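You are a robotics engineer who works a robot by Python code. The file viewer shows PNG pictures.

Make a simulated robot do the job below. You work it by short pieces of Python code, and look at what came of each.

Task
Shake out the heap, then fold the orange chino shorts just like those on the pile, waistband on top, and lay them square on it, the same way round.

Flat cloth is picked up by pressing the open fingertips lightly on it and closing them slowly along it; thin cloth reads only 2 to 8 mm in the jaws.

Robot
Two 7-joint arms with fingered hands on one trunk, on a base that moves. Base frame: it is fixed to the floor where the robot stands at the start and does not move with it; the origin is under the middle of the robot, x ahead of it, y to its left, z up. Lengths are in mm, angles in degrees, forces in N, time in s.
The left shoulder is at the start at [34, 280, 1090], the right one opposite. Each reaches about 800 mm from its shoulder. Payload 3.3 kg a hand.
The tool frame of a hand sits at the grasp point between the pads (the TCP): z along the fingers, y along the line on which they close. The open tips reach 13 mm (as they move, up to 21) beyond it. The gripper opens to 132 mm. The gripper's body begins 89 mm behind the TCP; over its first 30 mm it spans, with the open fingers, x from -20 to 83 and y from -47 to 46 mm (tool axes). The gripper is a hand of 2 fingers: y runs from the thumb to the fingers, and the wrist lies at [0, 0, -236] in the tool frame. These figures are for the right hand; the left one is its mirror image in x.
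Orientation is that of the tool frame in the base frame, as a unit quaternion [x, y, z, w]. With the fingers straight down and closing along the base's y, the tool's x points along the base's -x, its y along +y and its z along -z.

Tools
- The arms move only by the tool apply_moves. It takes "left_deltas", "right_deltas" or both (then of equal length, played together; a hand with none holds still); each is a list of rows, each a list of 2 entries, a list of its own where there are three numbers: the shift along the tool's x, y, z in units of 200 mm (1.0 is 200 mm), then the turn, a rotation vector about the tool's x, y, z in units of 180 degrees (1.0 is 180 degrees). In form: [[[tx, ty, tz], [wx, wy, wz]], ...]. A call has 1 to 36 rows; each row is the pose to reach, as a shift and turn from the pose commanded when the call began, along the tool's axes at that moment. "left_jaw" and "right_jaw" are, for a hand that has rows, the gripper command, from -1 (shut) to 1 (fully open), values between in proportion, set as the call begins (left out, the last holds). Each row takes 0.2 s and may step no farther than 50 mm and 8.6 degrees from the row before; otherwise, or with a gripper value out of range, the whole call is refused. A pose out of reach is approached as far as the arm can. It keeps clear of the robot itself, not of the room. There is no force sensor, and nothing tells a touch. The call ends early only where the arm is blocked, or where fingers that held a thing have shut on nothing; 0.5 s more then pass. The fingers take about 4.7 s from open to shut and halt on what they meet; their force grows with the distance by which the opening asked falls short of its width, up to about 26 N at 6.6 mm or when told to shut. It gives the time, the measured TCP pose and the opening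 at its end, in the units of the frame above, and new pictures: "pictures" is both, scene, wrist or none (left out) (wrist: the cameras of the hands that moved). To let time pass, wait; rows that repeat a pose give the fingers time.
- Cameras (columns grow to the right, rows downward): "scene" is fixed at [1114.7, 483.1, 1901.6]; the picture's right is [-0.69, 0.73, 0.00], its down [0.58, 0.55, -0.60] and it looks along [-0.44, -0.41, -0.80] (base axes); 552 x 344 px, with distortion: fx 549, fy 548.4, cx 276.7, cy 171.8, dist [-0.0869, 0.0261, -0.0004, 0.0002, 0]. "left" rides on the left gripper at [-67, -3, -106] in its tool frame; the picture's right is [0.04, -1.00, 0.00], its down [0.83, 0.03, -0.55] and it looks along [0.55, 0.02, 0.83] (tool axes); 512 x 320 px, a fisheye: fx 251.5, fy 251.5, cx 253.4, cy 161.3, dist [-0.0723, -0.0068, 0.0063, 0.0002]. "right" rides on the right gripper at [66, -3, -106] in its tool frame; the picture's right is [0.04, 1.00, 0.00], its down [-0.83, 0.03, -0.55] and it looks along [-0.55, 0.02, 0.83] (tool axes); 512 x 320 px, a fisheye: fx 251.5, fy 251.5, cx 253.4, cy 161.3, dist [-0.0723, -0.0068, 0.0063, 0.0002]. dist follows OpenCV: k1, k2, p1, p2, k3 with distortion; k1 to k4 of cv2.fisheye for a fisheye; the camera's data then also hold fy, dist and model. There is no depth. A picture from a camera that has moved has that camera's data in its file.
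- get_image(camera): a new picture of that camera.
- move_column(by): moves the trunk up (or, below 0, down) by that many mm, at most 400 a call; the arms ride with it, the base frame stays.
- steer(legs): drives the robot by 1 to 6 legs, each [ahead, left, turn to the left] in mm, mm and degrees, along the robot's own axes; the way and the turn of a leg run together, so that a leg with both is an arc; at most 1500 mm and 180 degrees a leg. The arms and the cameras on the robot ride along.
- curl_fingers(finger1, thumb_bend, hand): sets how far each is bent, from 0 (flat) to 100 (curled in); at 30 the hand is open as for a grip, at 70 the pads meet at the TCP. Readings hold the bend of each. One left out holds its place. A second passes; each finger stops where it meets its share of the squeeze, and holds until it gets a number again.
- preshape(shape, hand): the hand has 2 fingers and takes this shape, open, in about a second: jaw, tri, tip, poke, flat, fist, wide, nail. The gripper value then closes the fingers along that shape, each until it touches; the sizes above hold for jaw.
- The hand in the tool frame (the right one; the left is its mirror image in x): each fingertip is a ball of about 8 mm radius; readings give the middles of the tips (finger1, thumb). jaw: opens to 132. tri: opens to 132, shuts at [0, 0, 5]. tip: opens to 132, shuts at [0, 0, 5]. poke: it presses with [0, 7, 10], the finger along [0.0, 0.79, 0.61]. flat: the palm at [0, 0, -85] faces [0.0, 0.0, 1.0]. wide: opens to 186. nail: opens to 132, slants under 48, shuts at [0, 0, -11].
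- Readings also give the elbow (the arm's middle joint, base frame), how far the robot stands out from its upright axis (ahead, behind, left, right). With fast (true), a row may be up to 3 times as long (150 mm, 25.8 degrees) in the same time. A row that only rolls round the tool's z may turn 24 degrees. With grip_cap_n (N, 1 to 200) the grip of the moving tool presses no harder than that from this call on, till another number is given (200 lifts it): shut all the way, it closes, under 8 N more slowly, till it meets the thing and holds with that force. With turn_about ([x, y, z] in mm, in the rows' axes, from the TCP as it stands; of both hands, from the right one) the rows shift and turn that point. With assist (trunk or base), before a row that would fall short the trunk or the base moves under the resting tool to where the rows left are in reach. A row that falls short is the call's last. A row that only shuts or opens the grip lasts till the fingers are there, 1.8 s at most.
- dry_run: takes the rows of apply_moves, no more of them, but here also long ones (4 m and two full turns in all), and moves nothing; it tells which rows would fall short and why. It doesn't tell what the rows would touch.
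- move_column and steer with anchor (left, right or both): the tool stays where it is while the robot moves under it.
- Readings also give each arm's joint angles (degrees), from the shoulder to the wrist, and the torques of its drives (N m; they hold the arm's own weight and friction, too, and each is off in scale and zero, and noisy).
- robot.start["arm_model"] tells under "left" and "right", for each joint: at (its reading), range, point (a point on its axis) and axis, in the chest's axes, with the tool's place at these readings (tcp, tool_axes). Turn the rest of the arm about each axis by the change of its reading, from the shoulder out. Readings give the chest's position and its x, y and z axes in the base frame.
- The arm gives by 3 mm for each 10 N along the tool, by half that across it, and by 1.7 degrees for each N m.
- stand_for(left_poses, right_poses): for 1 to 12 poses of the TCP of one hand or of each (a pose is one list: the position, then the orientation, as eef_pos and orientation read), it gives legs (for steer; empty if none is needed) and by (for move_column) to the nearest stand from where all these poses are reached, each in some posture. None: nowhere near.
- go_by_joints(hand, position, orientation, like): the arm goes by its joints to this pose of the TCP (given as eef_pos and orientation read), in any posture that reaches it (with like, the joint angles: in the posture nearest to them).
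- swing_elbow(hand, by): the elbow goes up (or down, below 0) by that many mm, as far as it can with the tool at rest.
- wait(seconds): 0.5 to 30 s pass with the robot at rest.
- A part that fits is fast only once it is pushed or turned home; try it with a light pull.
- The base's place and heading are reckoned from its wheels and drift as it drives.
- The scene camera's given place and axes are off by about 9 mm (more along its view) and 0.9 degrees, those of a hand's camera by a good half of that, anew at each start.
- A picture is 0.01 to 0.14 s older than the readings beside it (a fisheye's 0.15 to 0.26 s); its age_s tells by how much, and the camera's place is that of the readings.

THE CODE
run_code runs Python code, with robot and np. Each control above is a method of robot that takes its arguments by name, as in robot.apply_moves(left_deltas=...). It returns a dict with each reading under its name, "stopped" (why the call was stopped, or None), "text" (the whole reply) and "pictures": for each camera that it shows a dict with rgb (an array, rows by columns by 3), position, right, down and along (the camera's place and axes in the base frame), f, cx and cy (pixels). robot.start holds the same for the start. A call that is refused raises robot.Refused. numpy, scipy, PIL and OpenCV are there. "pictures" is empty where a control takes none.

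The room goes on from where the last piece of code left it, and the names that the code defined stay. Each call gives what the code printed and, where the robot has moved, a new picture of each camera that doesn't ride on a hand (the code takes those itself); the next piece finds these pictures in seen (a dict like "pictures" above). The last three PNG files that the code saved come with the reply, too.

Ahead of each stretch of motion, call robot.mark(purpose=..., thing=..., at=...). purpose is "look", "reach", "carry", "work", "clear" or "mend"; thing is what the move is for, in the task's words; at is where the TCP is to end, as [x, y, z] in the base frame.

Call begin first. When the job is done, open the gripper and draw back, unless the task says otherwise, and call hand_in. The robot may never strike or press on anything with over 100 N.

Request:
begin()

```text
The code runs in /workdir/runs/start0.
time_s: 0.0
left_eef_pos: [371.4, 171.9, 1106.9]
left_orientation: [0.0, 1.0, 0.0, -0.001]
left_grip_width: 132.0
left_shape: jaw
left_bend: [30.0, 30.0]
left_fingertips: [[-0.1, 74.5, 5.1], [0.1, -74.4, 4.6]]
left_joint angles: [161.8, 1.7, -134.7, 79.6, -75.7, 72.8, -122.3]
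left_joint torques: [7.3, 2.58, 2.26, -3.7, 0.03, -0.03, -0.04]
left_elbow: [161.0, 269.0, 1353.0]
right_eef_pos: [358.9, -197.1, 1019.4]
right_orientation: [0.0, 1.0, 0.0, 0.0]
right_grip_width: 132.0
right_shape: jaw
right_bend: [30.0, 30.0]
right_fingertips: [[-0.1, 74.0, 4.6], [0.0, -74.2, 5.6]]
right_joint angles: [152.0, 19.3, -120.6, 103.6, -70.2, 50.6, 78.2]
right_joint torques: [10.94, 0.53, 3.77, -4.51, -0.01, -0.05, -0.16]
right_elbow: [194.0, -354.0, 1323.0]
trunk travel left (down, up): [-372.0, 389.0]
robot x, y, heading: [-1.1, -2.8, 0.2]
stands out: [460.0, 280.0, 340.0, 420.0]
chest position: [17.4, -0.4, 1090.3]
chest axes: [[0.9977, 0.0, -0.0683], [0.0, 1.0, 0.0004], [0.0683, -0.0004, 0.9977]]
at 0 s; pictures: scene
```

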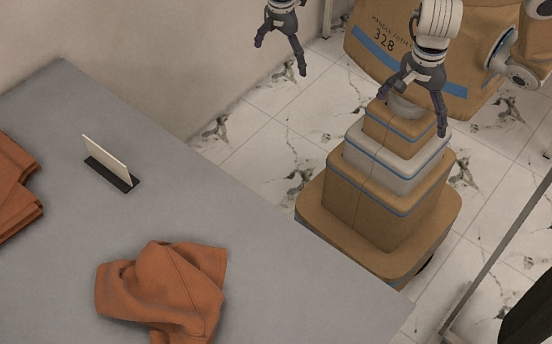

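```python
from PIL import Image
import json
print(robot.start.keys())
for k,v in robot.start.items():
    if k not in('pictures','text'): print(k,v)
P={}
for c in ['scene','left','right']:
    r=robot.get_image(camera=c)
    p=r['pictures'][c]; P[c]=p
    print(c,{k:v for k,v in p.items() if k!='rgb'})
    im=Image.fromarray(p['rgb']); im.resize((im.width*2,im.height*2),Image.LANCZOS).save(f'{c}.png')
```

```text
dict_keys(['stopped', 'text', 'time_s', 'left_eef_pos', 'left_orientation', 'left_grip_width', 'left_shape', 'left_bend', 'left_fingertips', 'left_joint angles', 'left_joint torques', 'left_elbow', 'right_eef_pos', 'right_orientation', 'right_grip_width', 'right_shape', 'right_bend', 'right_fingertips', 'right_joint angles', 'right_joint torques', 'right_elbow', 'trunk travel left (down, up)', 'robot x, y, heading', 'stands out', 'chest position', 'chest axes', 'pictures', 'arm_model'])
stopped None
time_s 0.0
left_eef_pos [371.4, 171.9, 1106.9]
left_orientation [0.0, 1.0, 0.0, -0.001]
left_grip_width 132.0
left_shape jaw
left_bend [30.0, 30.0]
left_fingertips [[-0.1, 74.5, 5.1], [0.1, -74.4, 4.6]]
left_joint angles [161.8, 1.7, -134.7, 79.6, -75.7, 72.8, -122.3]
left_joint torques [7.3, 2.58, 2.26, -3.7, 0.03, -0.03, -0.04]
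left_elbow [161.0, 269.0, 1353.0]
right_eef_pos [358.9, -197.1, 1019.4]
right_orientation [0.0, 1.0, 0.0, 0.0]
right_grip_width 132.0
right_shape jaw
right_bend [30.0, 30.0]
right_fingertips [[-0.1, 74.0, 4.6], [0.0, -74.2, 5.6]]
right_joint angles [152.0, 19.3, -120.6, 103.6, -70.2, 50.6, 78.2]
right_joint torques [10.94, 0.53, 3.77, -4.51, -0.01, -0.05, -0.16]
right_elbow [194.0, -354.0, 1323.0]
trunk travel left (down, up) [-372.0, 389.0]
robot x, y, heading [-1.1, -2.8, 0.2]
stands out [460.0, 280.0, 340.0, 420.0]
chest position [17.4, -0.4, 1090.3]
chest axes [[0.9977, 0.0, -0.0683], [0.0, 1.0, 0.0004], [0.0683, -0.0004, 0.9977]]
arm_model {'left': {'at': [161.82, 1.71, -134.74, 79.6, -75.74, 72.83, -122.34], 'range': [[-66.0, 170.0], [-23.0, 147.0], [-147.0, 147.0], [2.0, 144.0], [-84.0, 84.0], [-115.0, 115.0], [-172.0, 172.0]], 'point': [[16.2, 214.6, 0.7], [16.2, 280.6, 0.7], [43.2, 283.3, 83.7], [125.2, 269.3, 271.9], [273.1, 136.6, 295.0], [331.5, 172.7, 278.2], [335.4, 172.7, 223.4]], 'axis': [[0.0, -1.0, 0.0004], [-0.9512, 0.0001, 0.3087], [-0.3086, -0.0302, -0.9507], [0.6692, 0.7035, -0.2395], [-0.1815, -0.1578, -0.9706], [-0.5336, 0.8449, -0.0376], [-0.0704, -0.0001, 0.9975]], 'slides': [False, False, False, False, False, False, False], 'tcp': [348.2, 172.8, 42.5], 'tool_axes': [[-0.9975, 0.0, -0.0704], [0.0, 1.0, 0.0001], [0.0704, 0.0001, -0.9975]]}, 'right': {'at': [152.04, 19.3, -120.65, 103.59, -70.19, 50.62, 78.16], 'range': [[-66.0, 170.0], [-23.0, 147.0], [-147.0, 147.0], [2.0, 144.0], [-84.0, 84.0], [-115.0, 115.0], [-172.0, 172.0]], 'point': [[16.2, -213.8, 0.8], [16.2, -279.8, 0.9], [54.6, -308.7, 73.8], [160.8, -353.0, 244.5], [268.6, -185.1, 231.4], [325.2, -196.3, 190.4], [329.1, -196.3, 135.5]], 'axis': [[0.0, -1.0, 0.0004], [0.8849, -0.0002,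 -0.4658], [0.4396, -0.3303, 0.8352], [-0.6828, 0.4813, 0.5497], [0.5645, -0.1302, 0.8151], [0.205, 0.9787, 0.0144], [0.071, -0.0002, -0.9975]], 'slides': [False, False, False, False, False, False, False], 'tcp': [342.0, -196.4, -45.4], 'tool_axes': [[-0.9975, 0.0004, -0.071], [0.0004, 1.0, -0.0002], [0.071, -0.0002, -0.9975]]}}
scene {'position': array([1114.7,  483.1, 1901.6]), 'right': array([-0.6859,  0.7277,  0.    ]), 'down': array([ 0.5829,  0.5495, -0.5986]), 'along': array([-0.4356, -0.4106, -0.8011]), 'f': 549.0, 'cx': 276.7, 'cy': 171.8, 'fy': 548.4, 'dist': array([-0.0869,  0.0261, -0.0004,  0.0002,  0.    ]), 'model': 'radial', 'age_s': 0.019}
left {'position': array([ 437.9,  169.1, 1212.8]), 'right': array([-4.090e-02, -9.992e-01, -2.000e-04]), 'down': array([-0.8319,  0.0339,  0.5539]), 'along': array([-0.5535,  0.0228, -0.8326]), 'f': 251.5, 'cx': 253.4, 'cy': 161.3, 'fy': 251.5, 'dist': array([-0.0723, -0.0068,  0.0063,  0.0002]), 'model': 'fisheye', 'age_s': 0.165}
right {'position': array([ 292.5, -199.9, 1125.3]), 'right': array([-0.0405,  0.9992, -0.    ]), 'down': array([0.8329, 0.0337, 0.5523]), 'along': array([ 0.5518,  0.0224, -0.8336]), 'f': 251.5, 'cx': 253.4, 'cy': 161.3, 'fy': 251.5, 'dist': array([-0.0723, -0.0068,  0.0063,  0.0002]), 'model': 'fisheye', 'age_s': 0.177}
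at 0 s; pictures: scene.png, left.png, right.png
```

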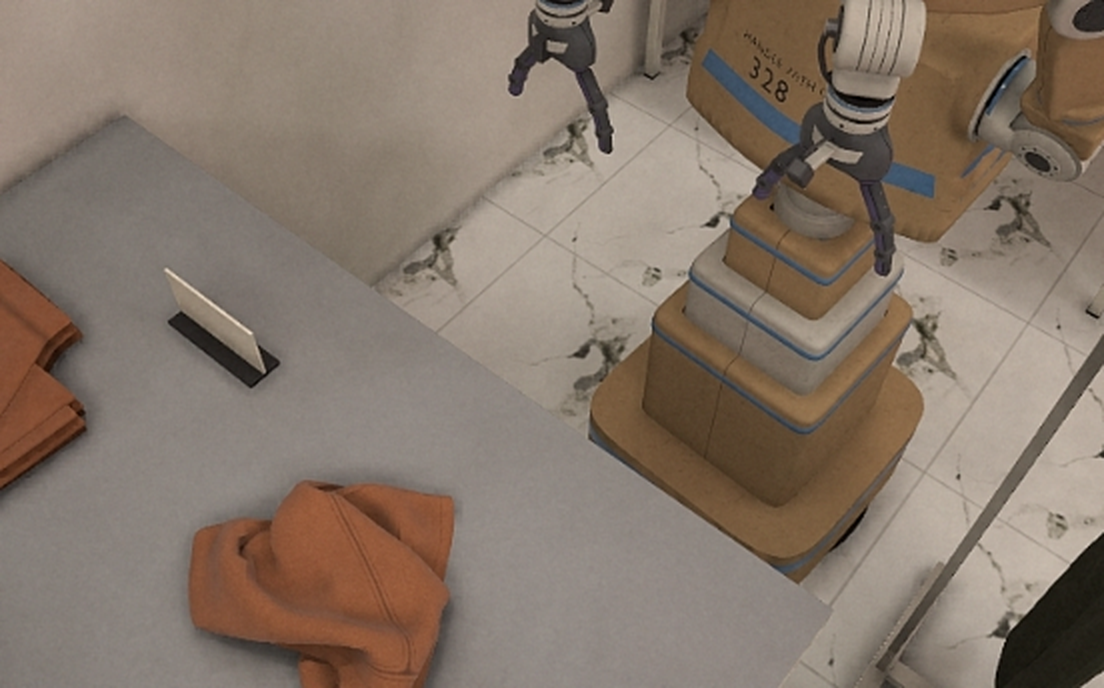

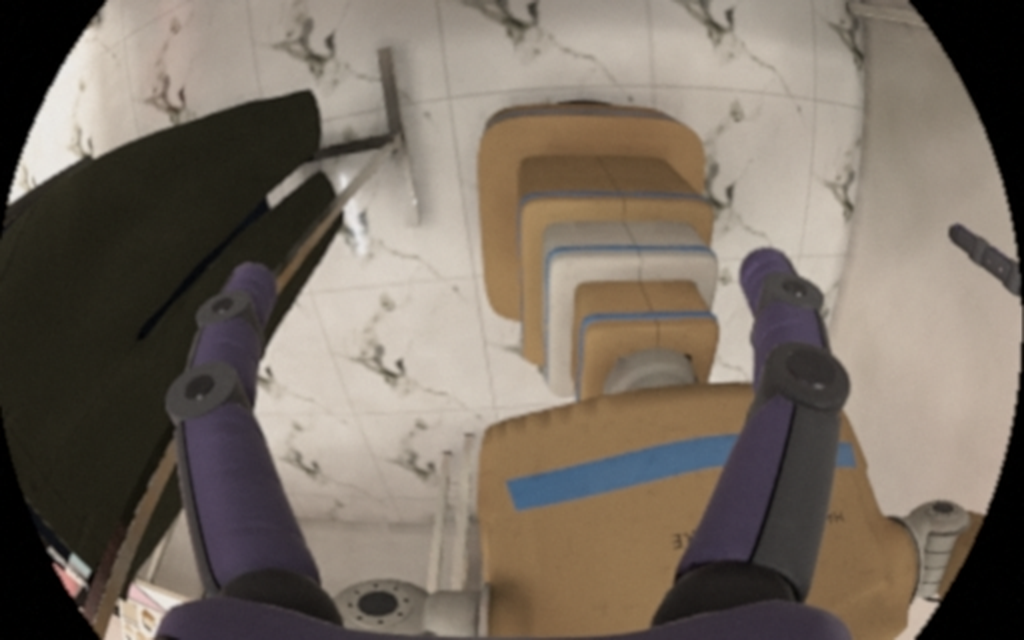

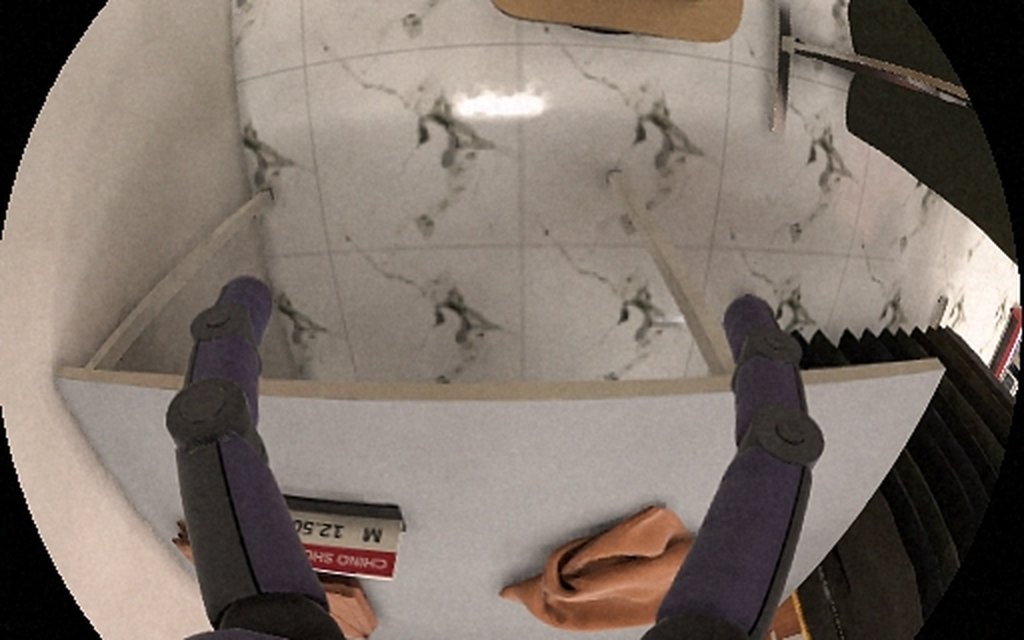

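```python
import cv2
from scipy.spatial.transform import Rotation as R
def ray(p,u,v):
    K=np.array([[p['f'],0,p['cx']],[0,p.get('fy',p['f']),p['cy']],[0,0,1.]])
    pt=np.array([[[u,v]]],float)
    if p['model']=='fisheye': n=cv2.fisheye.undistortPoints(pt,K,np.array(p['dist'],float))
    else: n=cv2.undistortPoints(pt,K,np.array(p['dist'],float))
    x,y=n.ravel(); d=x*p['right']+y*p['down']+p['along']
    return np.array(p['position'],float),d/np.linalg.norm(d)
def onz(p,u,v,z):
    o,d=ray(p,u,v); return o+d*(z-o[2])/d[2]
def tri(*obs):
    A=np.zeros((3,3));b=np.zeros(3);rs=[]
    for p,u,v in obs:
        o,d=ray(p,u,v);M=np.eye(3)-np.outer(d,d);A+=M;b+=M@o;rs.append((o,M))
    X=np.linalg.solve(A,b);return X.round(1),[round(float(np.linalg.norm(M@(X-o))),1) for o,M in rs]
def proj(p,X):
    X=np.atleast_2d(np.array(X,float))-p['position']
    c=np.stack([X@p['right'],X@p['down'],X@p['along']],1)
    if p['model']=='fisheye':
        r=np.hypot(c[:,0],c[:,1]);th=np.arctan2(r,c[:,2]);k=p['dist']
        td=th*(1+k[0]*th**2+k[1]*th**4+k[2]*th**6+k[3]*th**8)
        s=td/np.maximum(r,1e-9);x=c[:,0]*s;y=c[:,1]*s
    else:
        x=c[:,0]/c[:,2];y=c[:,1]/c[:,2];k1,k2,p1,p2,k3=p['dist'];r2=x*x+y*y
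        f=1+k1*r2+k2*r2**2+k3*r2**3
        x,y=x*f+2*p1*x*y+p2*(r2+2*x*x),y*f+p1*(r2+2*y*y)+2*p2*x*y
    return np.stack([p['f']*x+p['cx'],p.get('fy',p['f'])*y+p['cy']],1)
def ortho(p,z,x0,x1,y0,y1,s=1.0,name=None,grid=100):
    # picture: up = +x, left = +y
    xs=np.arange(x1,x0,-1/s);ys=np.arange(y1,y0,-1/s)
    Xg,Yg=np.meshgrid(xs,ys,indexing='ij')
    uv=proj(p,np.stack([Xg.ravel(),Yg.ravel(),np.full(Xg.size,z)],1)).astype(np.float32)
    im=cv2.remap(p['rgb'],uv[:,0].reshape(Xg.shape),uv[:,1].reshape(Xg.shape),cv2.INTER_CUBIC)
    im=np.ascontiguousarray(im)
    if grid:
        ov=im.copy()
        for x in np.arange(np.ceil(x0/grid)*grid,x1,grid):
            r=int((x1-x)*s);cv2.line(ov,(0,r),(im.shape[1],r),(0,255,255),1);cv2.putText(im,str(int(x)),(2,r-2),0,.4,(255,255,0),1);cv2.putText(ov,str(int(x)),(2,r-2),0,.4,(255,255,0),1)
        for y in np.arange(np.ceil(y0/grid)*grid,y1,grid):
            c=int((y1-y)*s);cv2.line(ov,(c,0),(c,im.shape[0]),(0,255,255),1);cv2.putText(im,str(int(y)),(c+2,12),0,.4,(255,255,0),1);cv2.putText(ov,str(int(y)),(c+2,12),0,.4,(255,255,0),1)
        im=cv2.addWeighted(im,.75,ov,.25,0)
    if name: Image.fromarray(im).save(name)
    return im
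def save(p,name,s=2,box=None):
    im=Image.fromarray(p['rgb'])
    if box: im=im.crop(box)
    im.resize((int(im.width*s),int(im.height*s)),Image.BICUBIC).save(name)
S=P['scene'];Rr=P['right']
print(tri((S,62,57.5),(Rr,28,189)))
print(tri((S,415.5,302),(Rr,472,184)))
print(tri((S,226.5,248),(Rr,328,253)))
print(tri((S,126,167),(Rr,196,289)))
print(tri((S,139.5,181.5),(Rr,201,254)))
```

```text
(array([ 643.8, -860.6,  786.8]), [4.1, 4.1])
(array([559.2, 378.6, 801.1]), [7.4, 7.4])
(array([752.2, -11.6, 804.8]), [2.4, 2.4])
(array([ 793.1, -305.6,  882.3]), [0.7, 0.7])
(array([ 771.2, -304.6,  799.1]), [4.2, 4.2])
at 0 s; pictures: none, as the robot has not moved
```

```python
ortho(S,795,400,1300,-950,550,0.8,'o1.png');ortho(Rr,795,400,1300,-950,550,0.8,'o2.png')
save(S,'s.png',5,(0,110,260,344))
```

```text
at 0 s; pictures: o1.png, o2.png, s.png
```

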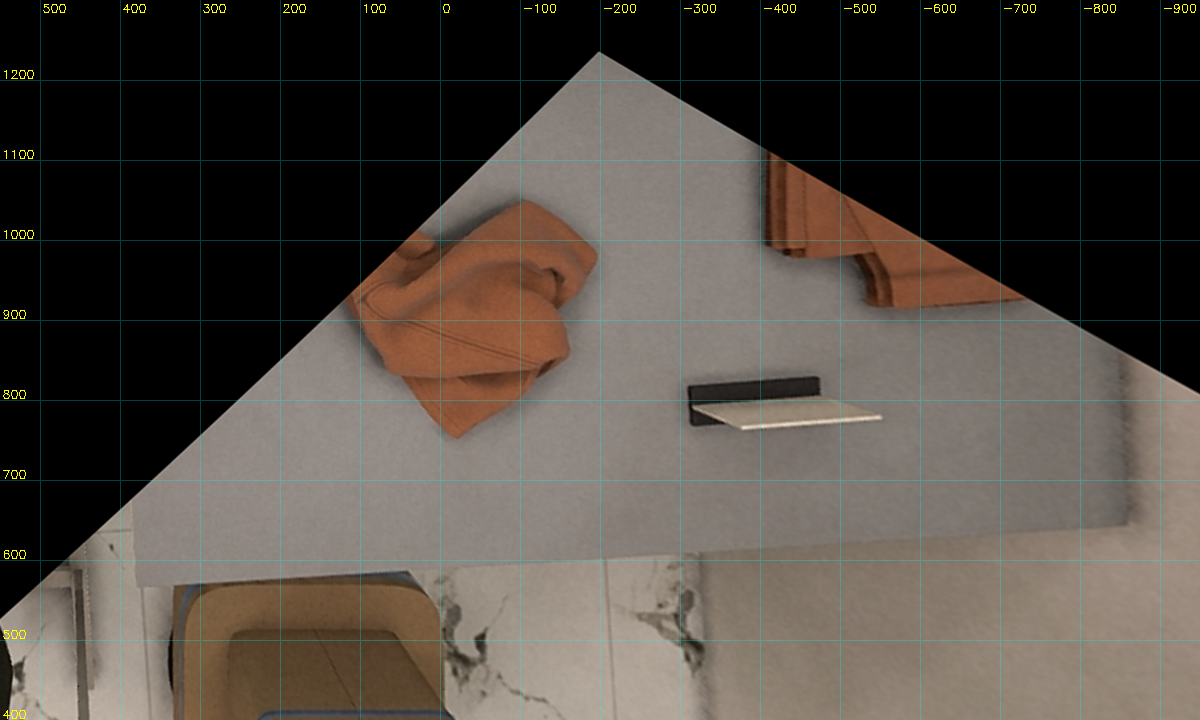

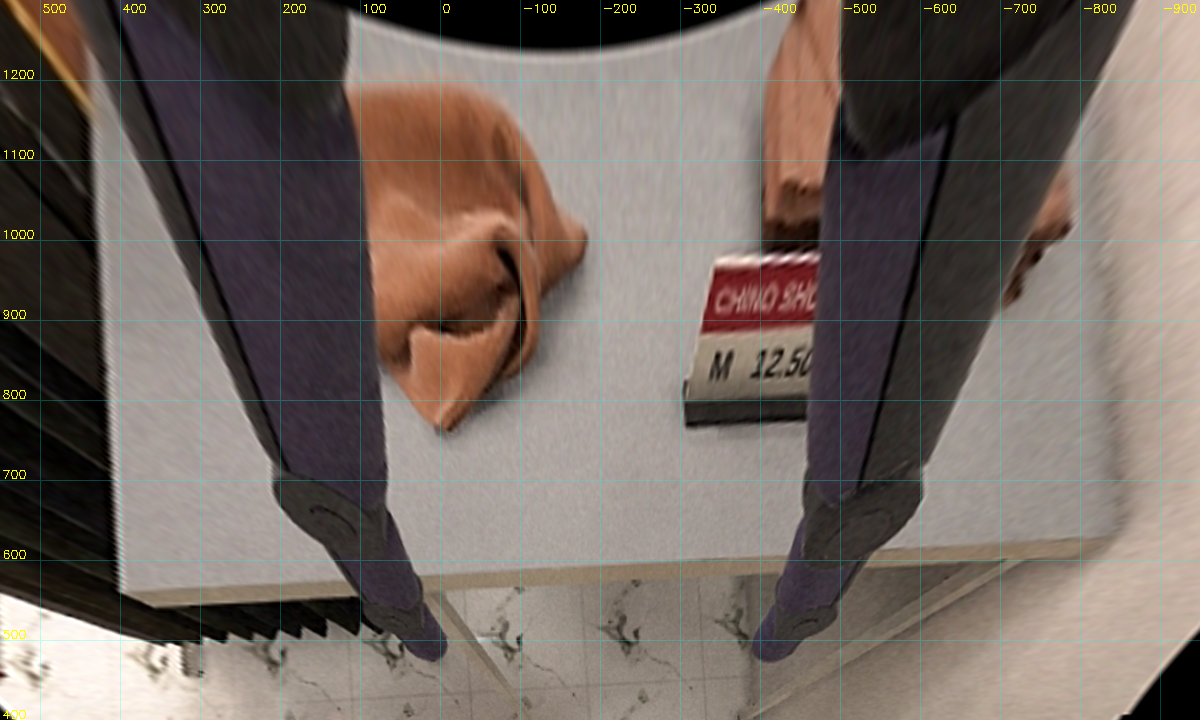

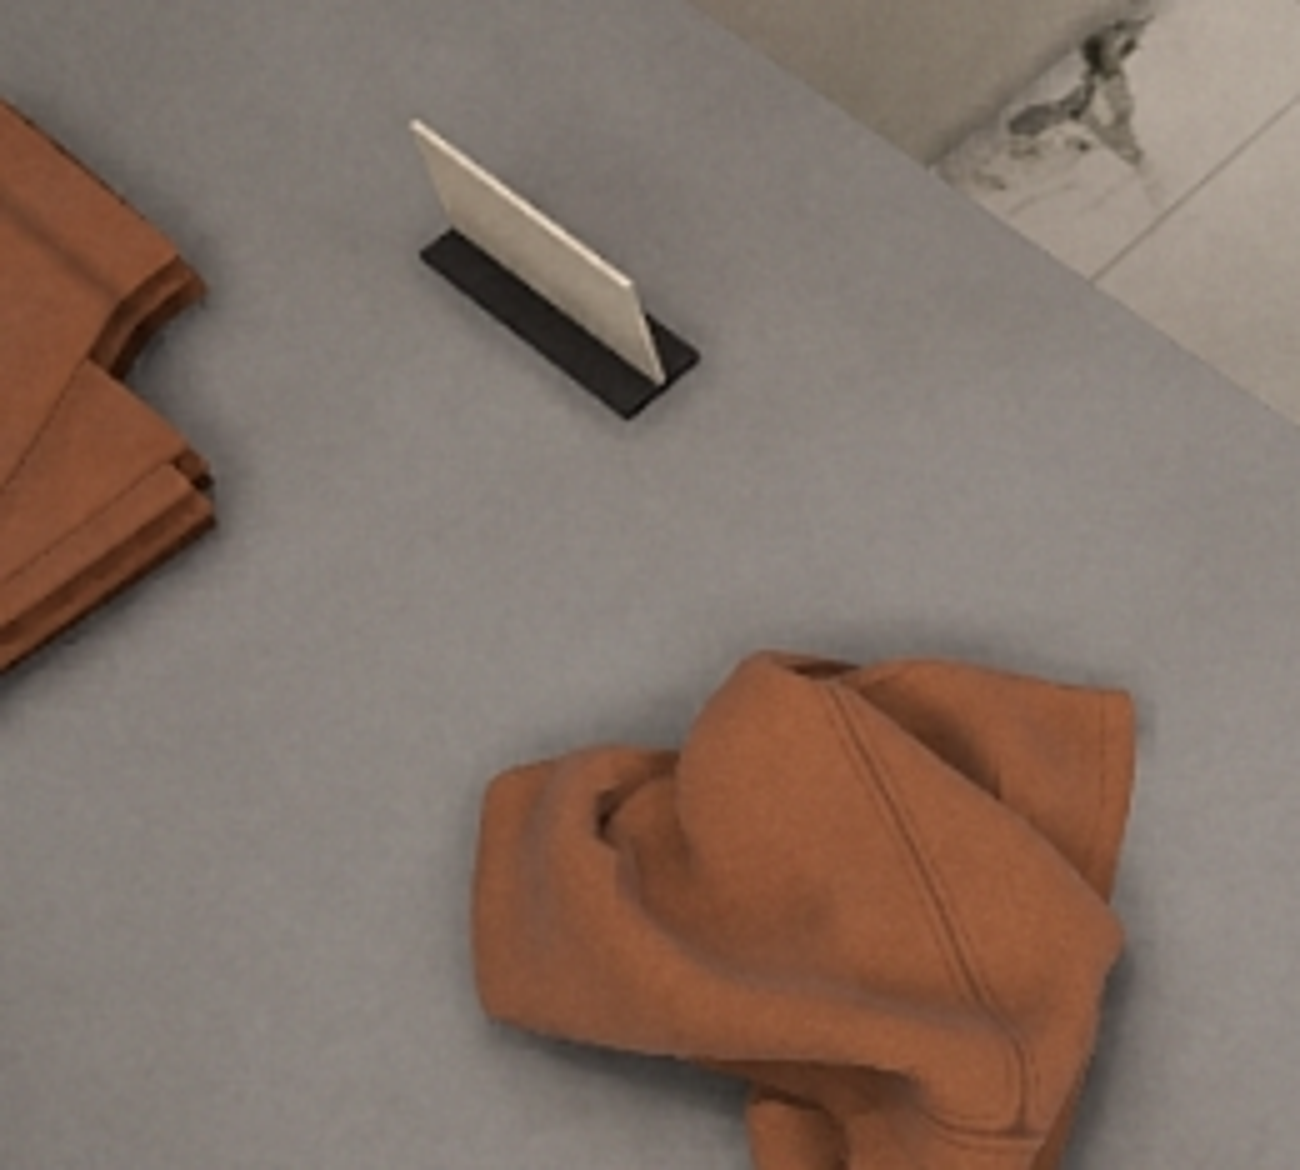

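```python
L=P['left']
print('stripe',tri((S,933/2,187/2),(L,512/2,495/2)),tri((S,707/2,60/2),(L,855/2,455/2)))
print('chest low corner',tri((S,935/2,240/2),(L,485/2,430/2)))
print('col3',tri((S,822/2,285/2),(L,585/2,318/2)))
print('col2',tri((S,815/2,358/2),(L,550/2,252/2)))
print('col1',tri((S,808/2,430/2),(L,525/2,198/2)))
print('rackfoot',tri((S,885/2,668/2),(L,395/2,140/2),(Rr,788/2,44/2)))
print('table legs',onz(Rr,614/2,176/2,0),onz(Rr,266/2,195/2,0))
print('rack',onz(L,385/2,48/2,0),onz(L,418/2,222/2,0),onz(S,940/2,565/2,0))
q=[0,1,0,0]
for x in [800,950,1100,1200]:
    print(x,robot.stand_for(left_poses=[[x,150,800]+[1,0,0,0]],right_poses=[[x,-150,800]+q]))
```

```text
stripe (array([136.5, 179.1, 985.5]), [3.3, 3.3]) (array([ 102.6, -176.5,  958.8]), [9.4, 9.4])
chest low corner (array([120.4, 202. , 897.9]), [4.6, 4.6])
col3 (array([108. ,  79.8, 696.8]), [11.2, 11.2])
col2 (array([139.1, 114.6, 578.5]), [9.1, 9.1])
col1 (array([170.4, 147.8, 447.2]), [4.1, 4.1])
rackfoot (array([202. , 448.8,  43.5]), [20.6, 5.9, 17.0])
table legs [613.21204719  65.93510483   0.        ] [ 669.04425663 -804.60463826    0.        ]
rack [432.44742506 461.39866095   0.        ] [-4.21068830e+01  4.22146435e+02 -2.27373675e-13] [-4.05019555e+01  4.04386262e+02 -2.27373675e-13]
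800 {'stopped': None, 'text': 'legs: [[450.0, -225.0, 0.0], [0.0, 0.0, 15.0]]\nby: 0.0', 'legs': [[450.0, -225.0, 0.0], [0.0, 0.0, 15.0]], 'by': 0.0, 'pictures': {}}
950 {'stopped': None, 'text': 'legs: None\nby: None', 'legs': None, 'by': None, 'pictures': {}}
1100 {'stopped': None, 'text': 'legs: None\nby: None', 'legs': None, 'by': None, 'pictures': {}}
1200 {'stopped': None, 'text': 'legs: None\nby: None', 'legs': None, 'by': None, 'pictures': {}}
at 0 s; pictures: scene
```

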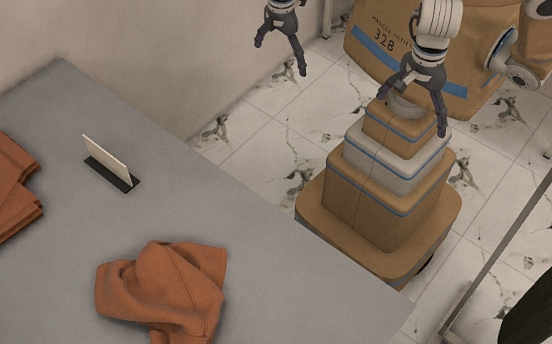

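```python
AM=robot.start['arm_model']
def fk(h,q,chest=None):
    m=AM[h];Rm=np.eye(3);t=np.zeros(3);pts=[]
    for i in range(7):
        a=np.array(m['axis'][i]);a=a/np.linalg.norm(a);p=np.array(m['point'][i])
        pts.append(Rm@p+t)
        Ri=R.from_rotvec(a*np.radians(q[i]-m['at'][i])).as_matrix()
        t=t+Rm@(p-Ri@p);Rm=Rm@Ri
    pos=Rm@np.array(m['tcp'])+t;Ro=Rm@np.array(m['tool_axes']).T
    if chest is not None:
        c,A=chest;pos=c+A@pos;Ro=A@Ro;pts=[c+A@p for p in pts]
    return pos,Ro,pts
def chest_of(r): return np.array(r['chest position']),np.array(r['chest axes']).T
for h in['left','right']:
    pos,Ro,pts=fk(h,AM[h]['at'],chest_of(robot.start));print(pos.round(),Ro.round(2),np.round(pts))
def ori(yaw=0,tilt=0,hand='right',roll=0,tiltdir=None):
    # fingers down, camera on the near side; yaw about base z; tilt: fingers lean toward +x (of the yawed frame, or toward tiltdir)
    b=R.from_quat([0,1,0,0]) if hand=='right' else R.from_quat([1,0,0,0])
    if tiltdir is None: return R.from_euler('z',yaw,degrees=True)*R.from_euler('y',-tilt,degrees=True)*R.from_euler('x',roll,degrees=True)*b
    a=np.radians(tiltdir);ax=np.array([np.sin(a),-np.cos(a),0])
    return R.from_rotvec(ax*np.radians(tilt))*R.from_euler('z',yaw,degrees=True)*b
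print(ori(0,30).as_matrix().round(2),ori(0,30,tiltdir=0).as_matrix().round(2))
for x in [850,950,1050,1150,1250]:
  for t in [0,30,60]:
    print(x,t,robot.stand_for(left_poses=[[x,50,810]+list(ori(0,t,'left').as_quat())],right_poses=[[x,-200,810]+list(ori(0,t).as_quat())])['text'].replace('\n',' '), '| pile',robot.stand_for(right_poses=[[x,-600,850]+list(ori(0,t).as_quat())])['text'].replace('\n',' '))
```

```text
[ 368.  172. 1109.] [[-1.  0.  0.]
 [ 0.  1.  0.]
 [-0.  0. -1.]] [[  34.  214. 1090.]
 [  34.  280. 1090.]
 [  66.  283. 1171.]
 [ 161.  269. 1353.]
 [ 310.  136. 1366.]
 [ 367.  172. 1345.]
 [ 367.  172. 1290.]]
[ 356. -197. 1022.] [[-1.  0.  0.]
 [ 0.  1.  0.]
 [-0.  0. -1.]] [[  34. -214. 1090.]
 [  34. -280. 1090.]
 [  77. -309. 1160.]
 [ 195. -353. 1323.]
 [ 301. -186. 1303.]
 [ 355. -197. 1258.]
 [ 355. -197. 1203.]]
[[-0.87  0.    0.5 ]
 [ 0.    1.    0.  ]
 [-0.5   0.   -0.87]] [[-0.87  0.    0.5 ]
 [ 0.    1.    0.  ]
 [-0.5   0.   -0.87]]
850 0 legs: [[450.0, -225.0, 0.0], [0.0, 0.0, 15.0]] by: 0.0 | pile legs: [[375.0, -225.0, 0.0]] by: 0.0
850 30 legs: [[300.0, -75.0, 0.0]] by: 0.0 | pile legs: [[300.0, -150.0, 0.0]] by: 0.0
850 60 legs: [[225.0, -75.0, 0.0]] by: 0.0 | pile legs: [[225.0, -150.0, 0.0]] by: 0.0
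950 0 legs: None by: None | pile legs: [[450.0, -225.0, 0.0], [0.0, 0.0, 15.0]] by: 0.0
950 30 legs: [[450.0, -225.0, 0.0], [0.0, 0.0, 15.0]] by: 0.0 | pile legs: [[375.0, -225.0, 0.0]] by: 0.0
950 60 legs: [[300.0, -75.0, 0.0]] by: -100.0 | pile legs: [[300.0, -225.0, 0.0]] by: 0.0
1050 0 legs: None by: None | pile legs: [[450.0, -300.0, 0.0], [0.0, 0.0, 30.0]] by: 0.0
1050 30 legs: [[450.0, -225.0, 0.0], [0.0, 0.0, 15.0]] by: 0.0 | pile legs: [[450.0, -300.0, 0.0]] by: 0.0
1050 60 legs: [[450.0, -225.0, 0.0], [0.0, 0.0, 15.0]] by: 0.0 | pile legs: [[375.0, -225.0, 0.0]] by: -100.0
1150 0 legs: None by: None | pile legs: [[525.0, -450.0, 0.0], [0.0, 0.0, 30.0]] by: 0.0
1150 30 legs: None by: None | pile legs: [[450.0, -225.0, 0.0], [0.0, 0.0, 30.0]] by: 0.0
1150 60 legs: None by: None | pile legs: [[450.0, -225.0, 0.0], [0.0, 0.0, 15.0]] by: 0.0
1250 0 legs: None by: None | pile legs: [[525.0, -450.0, 0.0], [0.0, 0.0, 60.0]] by: 0.0
1250 30 legs: None by: None | pile legs: [[525.0, -450.0, 0.0], [0.0, 0.0, 30.0]] by: 0.0
1250 60 legs: None by: None | pile legs: [[450.0, -300.0, 0.0], [0.0, 0.0, 30.0]] by: 0.0
at 0 s; pictures: scene
```

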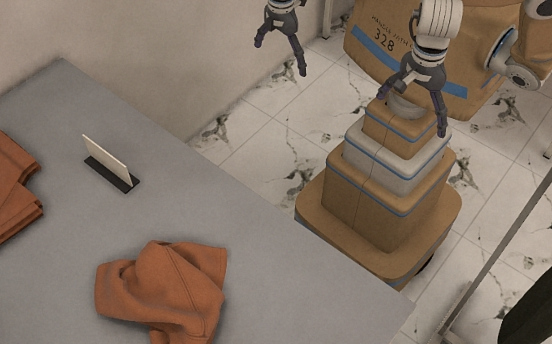

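```python
from scipy.spatial.transform import Slerp
from scipy.interpolate import PchipInterpolator
ST={'r':robot.start,'cmd':{}}
def upd(r,sync=()):
    if 'left_eef_pos' in r: ST['r']=r
    for h in sync: ST['cmd'][h]=meas(h)
def meas(h):
    r=ST['r'];return np.array(r[h+'_eef_pos'],float),R.from_quat(r[h+'_orientation'])
upd(robot.start,('left','right'))
def status():
    r=ST['r']
    for h in('left','right'):
        print(h,r[h+'_eef_pos'],'cmd',ST['cmd'][h][0].round(1),'w',r[h+'_grip_width'],'q',np.round(r[h+'_joint angles']),'tips',r[h+'_fingertips'])
    print('t',r['time_s'],'stopped',r['stopped'],'base',r['robot x, y, heading'],'chest',r['chest position'],r['chest axes'][0])
def pathfun(start,wps,smooth=True):
    ps=[start[0]]+[np.array(w[0],float) for w in wps];rs=[start[1]]
    for w in wps: rs.append(w[1] if w[1] is not None else rs[-1])
    return ps,rs
def plan(paths,step=40,astep=7.5,n=None,ease=True,smooth=True):
    # paths: {hand:[(pos,rot),...]} with equal counts; returns {hand:[(pos,rot)...]} rows
    D={h:pathfun(ST['cmd'][h],w) for h,w in paths.items()}
    m=len(next(iter(paths.values())))
    seg=np.array([max(max(np.linalg.norm(ps[i+1]-ps[i])/step,np.degrees((rs[i].inv()*rs[i+1]).magnitude())/astep) for ps,rs in D.values()) for i in range(m)])
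    seg=np.maximum(seg,1e-3);T=np.r_[0,np.cumsum(seg)]
    N=n or max(1,int(np.ceil(T[-1]+(1.5 if ease else 0))))
    while True:
        w=np.ones(N)
        if ease and N>=4: w[0]=w[-1]=.45;w[1]=w[-2]=.85
        ts=np.minimum(np.cumsum(w)/w.sum()*T[-1],T[-1]);out={};ok=True
        for h,(ps,rs) in D.items():
            if smooth and m>1: pp=PchipInterpolator(T,np.array(ps),axis=0)(ts)
            else: pp=np.stack([np.interp(ts,T,np.array(ps)[:,k]) for k in range(3)],1)
            rr=Slerp(T,R.concatenate(rs))(ts);out[h]=[(pp[i],rr[i]) for i in range(N)]
            a=[ST['cmd'][h]]+out[h]
            for i in range(N):
                if np.linalg.norm(a[i+1][0]-a[i][0])>max(49,step*1.2 if step>50 else 0) or np.degrees((a[i][1].inv()*a[i+1][1]).magnitude())>max(8.5,astep*1.1 if astep>8.6 else 0): ok=False
        if ok: return out
        N+=1
def torows(h,poses):
    p0,r0=ST['cmd'][h]
    return [[list(map(float,r0.inv().apply(p-p0)/200)),list(map(float,(r0.inv()*r).as_rotvec()/np.pi))] for p,r in poses]
def dry(rows):
    r=robot.dry_run(**{h+'_deltas':torows(h,v[:36]) for h,v in rows.items()});print(r['text']);return r
def play(rows,jaw={},**kw):
    N=len(next(iter(rows.values())));r=None
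    for s in range(0,N,36):
        a={h+'_deltas':torows(h,v[s:s+36]) for h,v in rows.items()}
        if s==0: a.update({h+'_jaw':float(j) for h,j in jaw.items()})
        r=robot.apply_moves(**a,**kw);upd(r)
        for h,v in rows.items(): ST['cmd'][h]=v[s:s+36][-1]
        if r['stopped']:
            print('STOPPED',r['stopped']);print(r['text']);upd(r,tuple(rows));break
    return r
def go(paths,jaw={},step=40,astep=7.5,n=None,ease=True,smooth=True,**kw):
    return play(plan(paths,step,astep,n,ease,smooth),jaw,**kw)
HIST=[]
def snap(*cams,s=2):
    o=[]
    for c in cams:
        p=robot.get_image(camera=c)['pictures'][c];HIST.append((c,p));o.append(p)
        if s: save(p,c+'.png',s)
    return o if len(o)>1 else o[0]
rows=plan({'left':[([370,195,1135],ori(-90,5,'left')),([370,200,1170],ori(-15,10,'left'))],
           'right':[([370,-215,1100],ori(-15,5)),([380,-230,1170],ori(-35,10))]})
print(len(rows['left']));dry(rows)
```

```text
24
right hand would fall short: row 23, 24 (row 23: joint 1, 3, 5 at its end (1 is at the shoulder); short by 8.0 mm and 2.0 degrees; the last pose is in reach with the trunk moved by 50.0 mm; with assist the robot looks for a place from which the rows are in reach)
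left fingertips at the last pose, as now bent (base frame): [[350.0, 129.0, 1166.0], [389.0, 273.0, 1166.0]]
right fingertips at the last pose, as now bent (base frame): [[422.0, -170.0, 1166.0], [337.0, -291.0, 1166.0]]
at 0 s; pictures: scene
```

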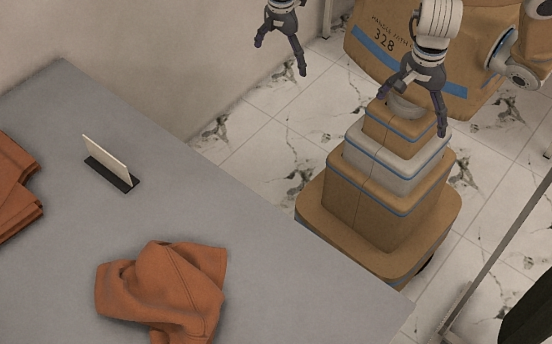

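```python
rows=plan({'left':[([375,195,1125],ori(-90,5,'left')),([380,200,1150],ori(-15,15,'left'))],
           'right':[([380,-215,1090],ori(-15,8)),([400,-240,1150],ori(-30,18))]})
r=dry(rows)
if 'short' not in r['text']:
    robot.mark(purpose='look',thing='the heap and the pile of shorts',at=[400,-240,1150])
    play(rows);status()
    L1,R1=snap('left','right')
```

```text
every row is in reach
left fingertips at the last pose, as now bent (base frame): [[361.0, 129.0, 1146.0], [399.0, 273.0, 1146.0]]
right fingertips at the last pose, as now bent (base frame): [[437.0, -176.0, 1147.0], [363.0, -305.0, 1146.0]]
left [378.2, 200.5, 1151.0] cmd [ 380.  200. 1150.] w 132.0 q [ 168.   16. -124.   89.  -77.   58.   48.] tips [[-0.1, 74.5, 5.1], [0.1, -74.4, 4.6]]
right [398.7, -239.8, 1151.3] cmd [ 400. -240. 1150.] w 132.0 q [ 170.    6. -137.   84.  -78.   59.   83.] tips [[-0.1, 74.0, 4.6], [0.0, -74.2, 5.6]]
t 6.0 stopped None base [-1.1, -2.8, 0.2] chest [16.6, 0.3, 1090.6] [0.9977, 0.0, -0.0675]
at 6 s; pictures: scene, left.png, right.png
```

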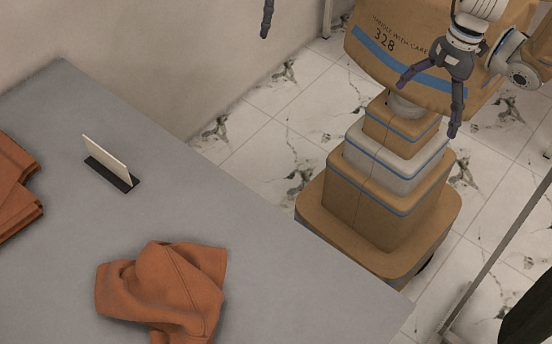

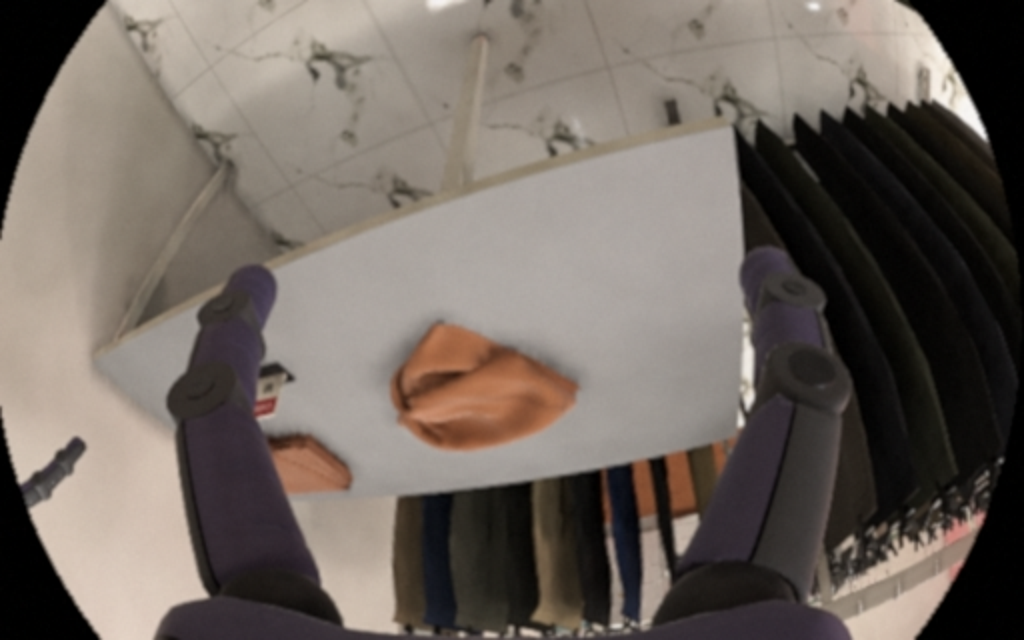

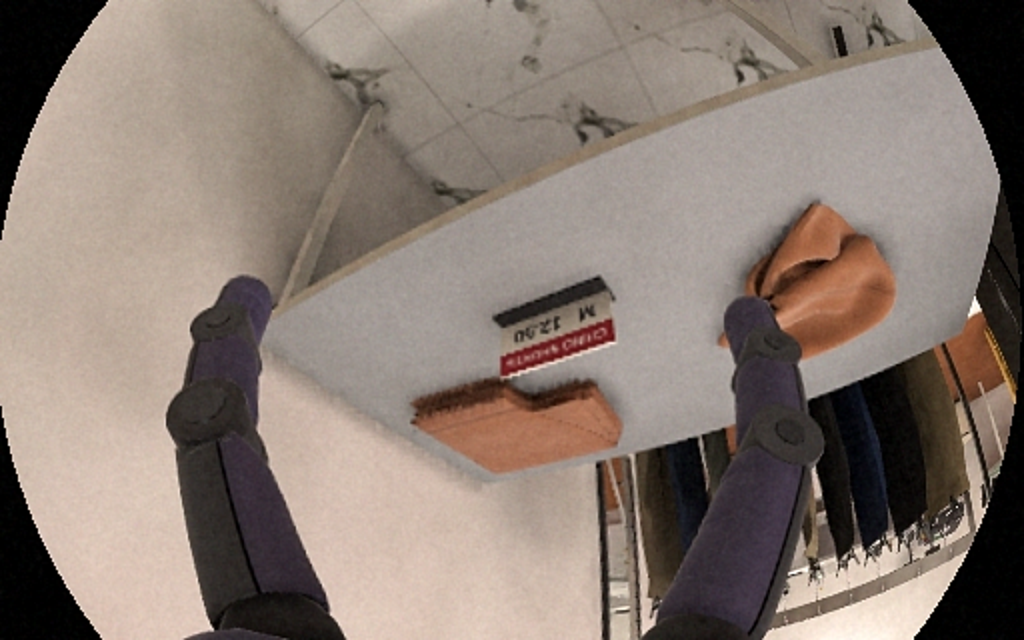

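```python
ortho(L1,795,450,1650,-950,550,0.7,'o1.png');ortho(R1,830,450,1650,-950,550,0.7,'o2.png')
print('leg',onz(L1,240,18,0),tri((L1,240,18),(Rr,307,88)),tri((L1,113,81),(R1,189,52),(Rr,133,97.5)))
print('corner L',tri((L1,367,63),(S,415.5,302),(Rr,472,184)),'corner R',tri((L1,48,179),(S,62,57.5),(Rr,28,189)))
print('heap tip',tri((L1,221,161.5),(R1,408,101.5),(S,226.5,248),(Rr,328,253)))
```

```text
leg [591.82546353  75.4388119    0.        ] (array([607.9,  71.4, -20.7]), [10.8, 10.8]) (array([ 663. , -807.7,  -14.4]), [18.8, 8.5, 10.6])
corner L (array([555.3, 386.1, 797.2]), [13.0, 14.3, 3.9]) corner R (array([ 641.7, -868.1,  773. ]), [15.7, 10.2, 10.0])
heap tip (array([751.3,  -7.7, 800. ]), [10.8, 3.7, 7.7, 3.4])
at 6 s; pictures: o1.png, o2.png
```

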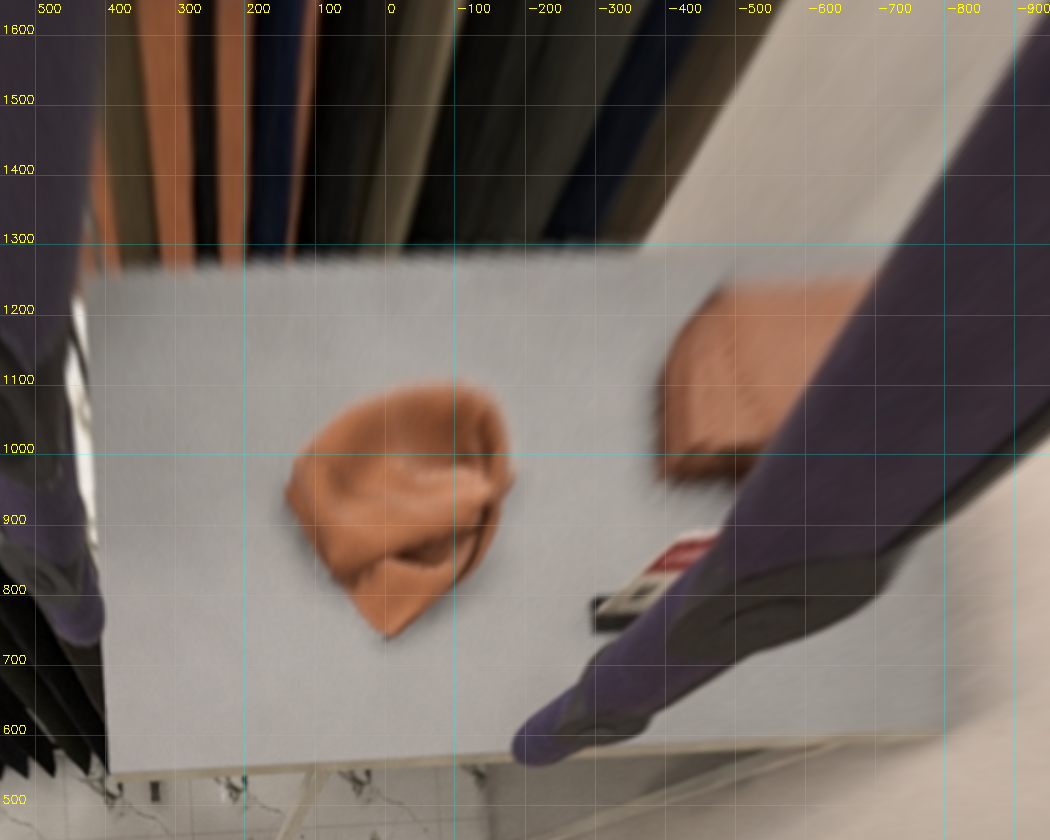

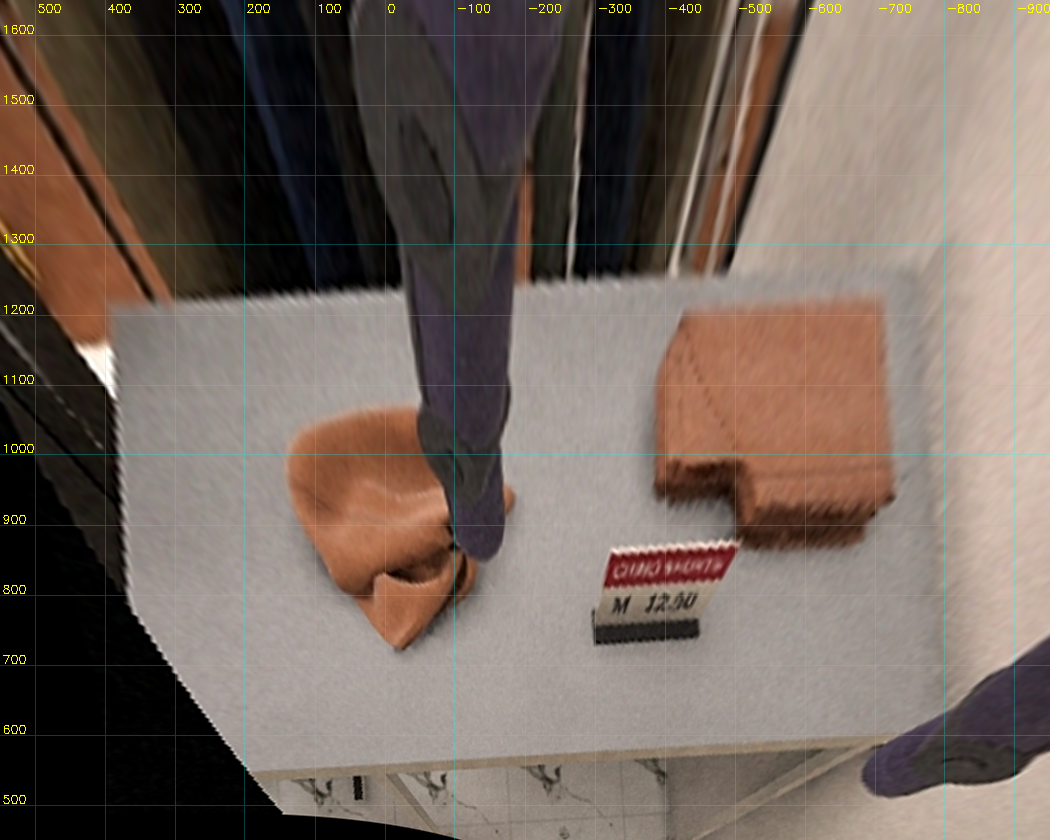

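```python
ims=[]
for z in (150,250):
    ims.append(np.hstack([ortho(p,z,-350,450,-400,500,0.5) for p in (S,L,Rr)]))
Image.fromarray(np.vstack(ims)).save('o1.png')
```

```text
at 6 s; pictures: o1.png
```

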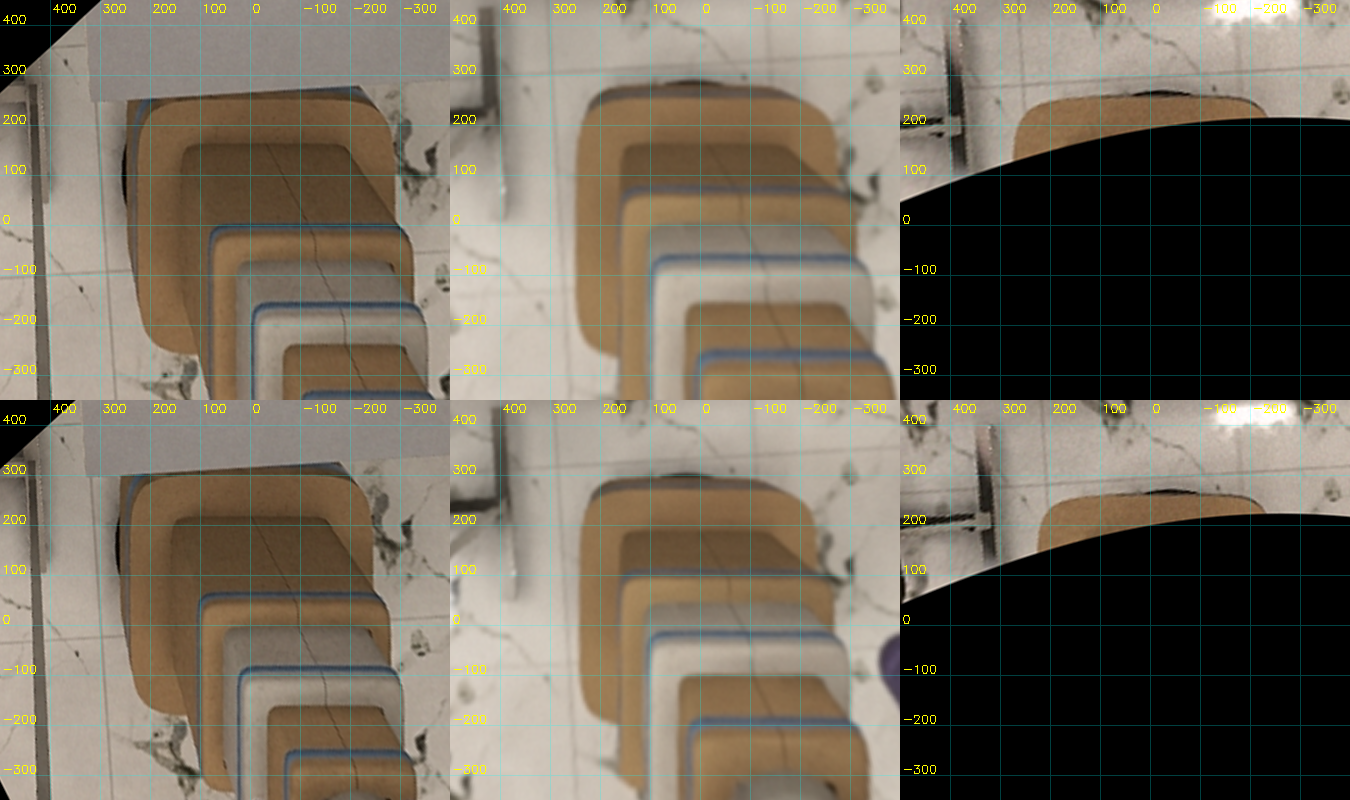

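```python
def drive_to(x,y,th,**kw):
    bx,by,bt=ST['r']['robot x, y, heading'];a=np.radians(bt)
    d=np.array([x-bx,y-by]);l=[d[0]*np.cos(a)+d[1]*np.sin(a),-d[0]*np.sin(a)+d[1]*np.cos(a),th-bt]
    return [float(v) for v in l]
robot.mark(purpose='reach',thing='the heap of orange chino shorts',at=[765,32,1150])
r=robot.steer(legs=[[200,-250,15]]);upd(r,('left','right'));status()
L2,R2=snap('left','right')
```

```text
left [543.9, 71.1, 1151.8] cmd [ 543.9   71.1 1151.8] w 132.0 q [ 168.   16. -124.   89.  -77.   58.   49.] tips [[-0.1, 74.5, 5.1], [0.1, -74.4, 4.6]]
right [676.6, -349.1, 1152.2] cmd [ 676.6 -349.1 1152.2] w 132.0 q [ 170.    6. -137.   84.  -78.   59.   83.] tips [[-0.1, 74.0, 4.6], [0.0, -74.2, 5.6]]
t 8.3 stopped None base [234.5, -218.9, 15.0] chest [246.7, -215.0, 1090.6] [0.9643, 0.2563, -0.0667]
at 8 s; pictures: scene, left.png, right.png
```

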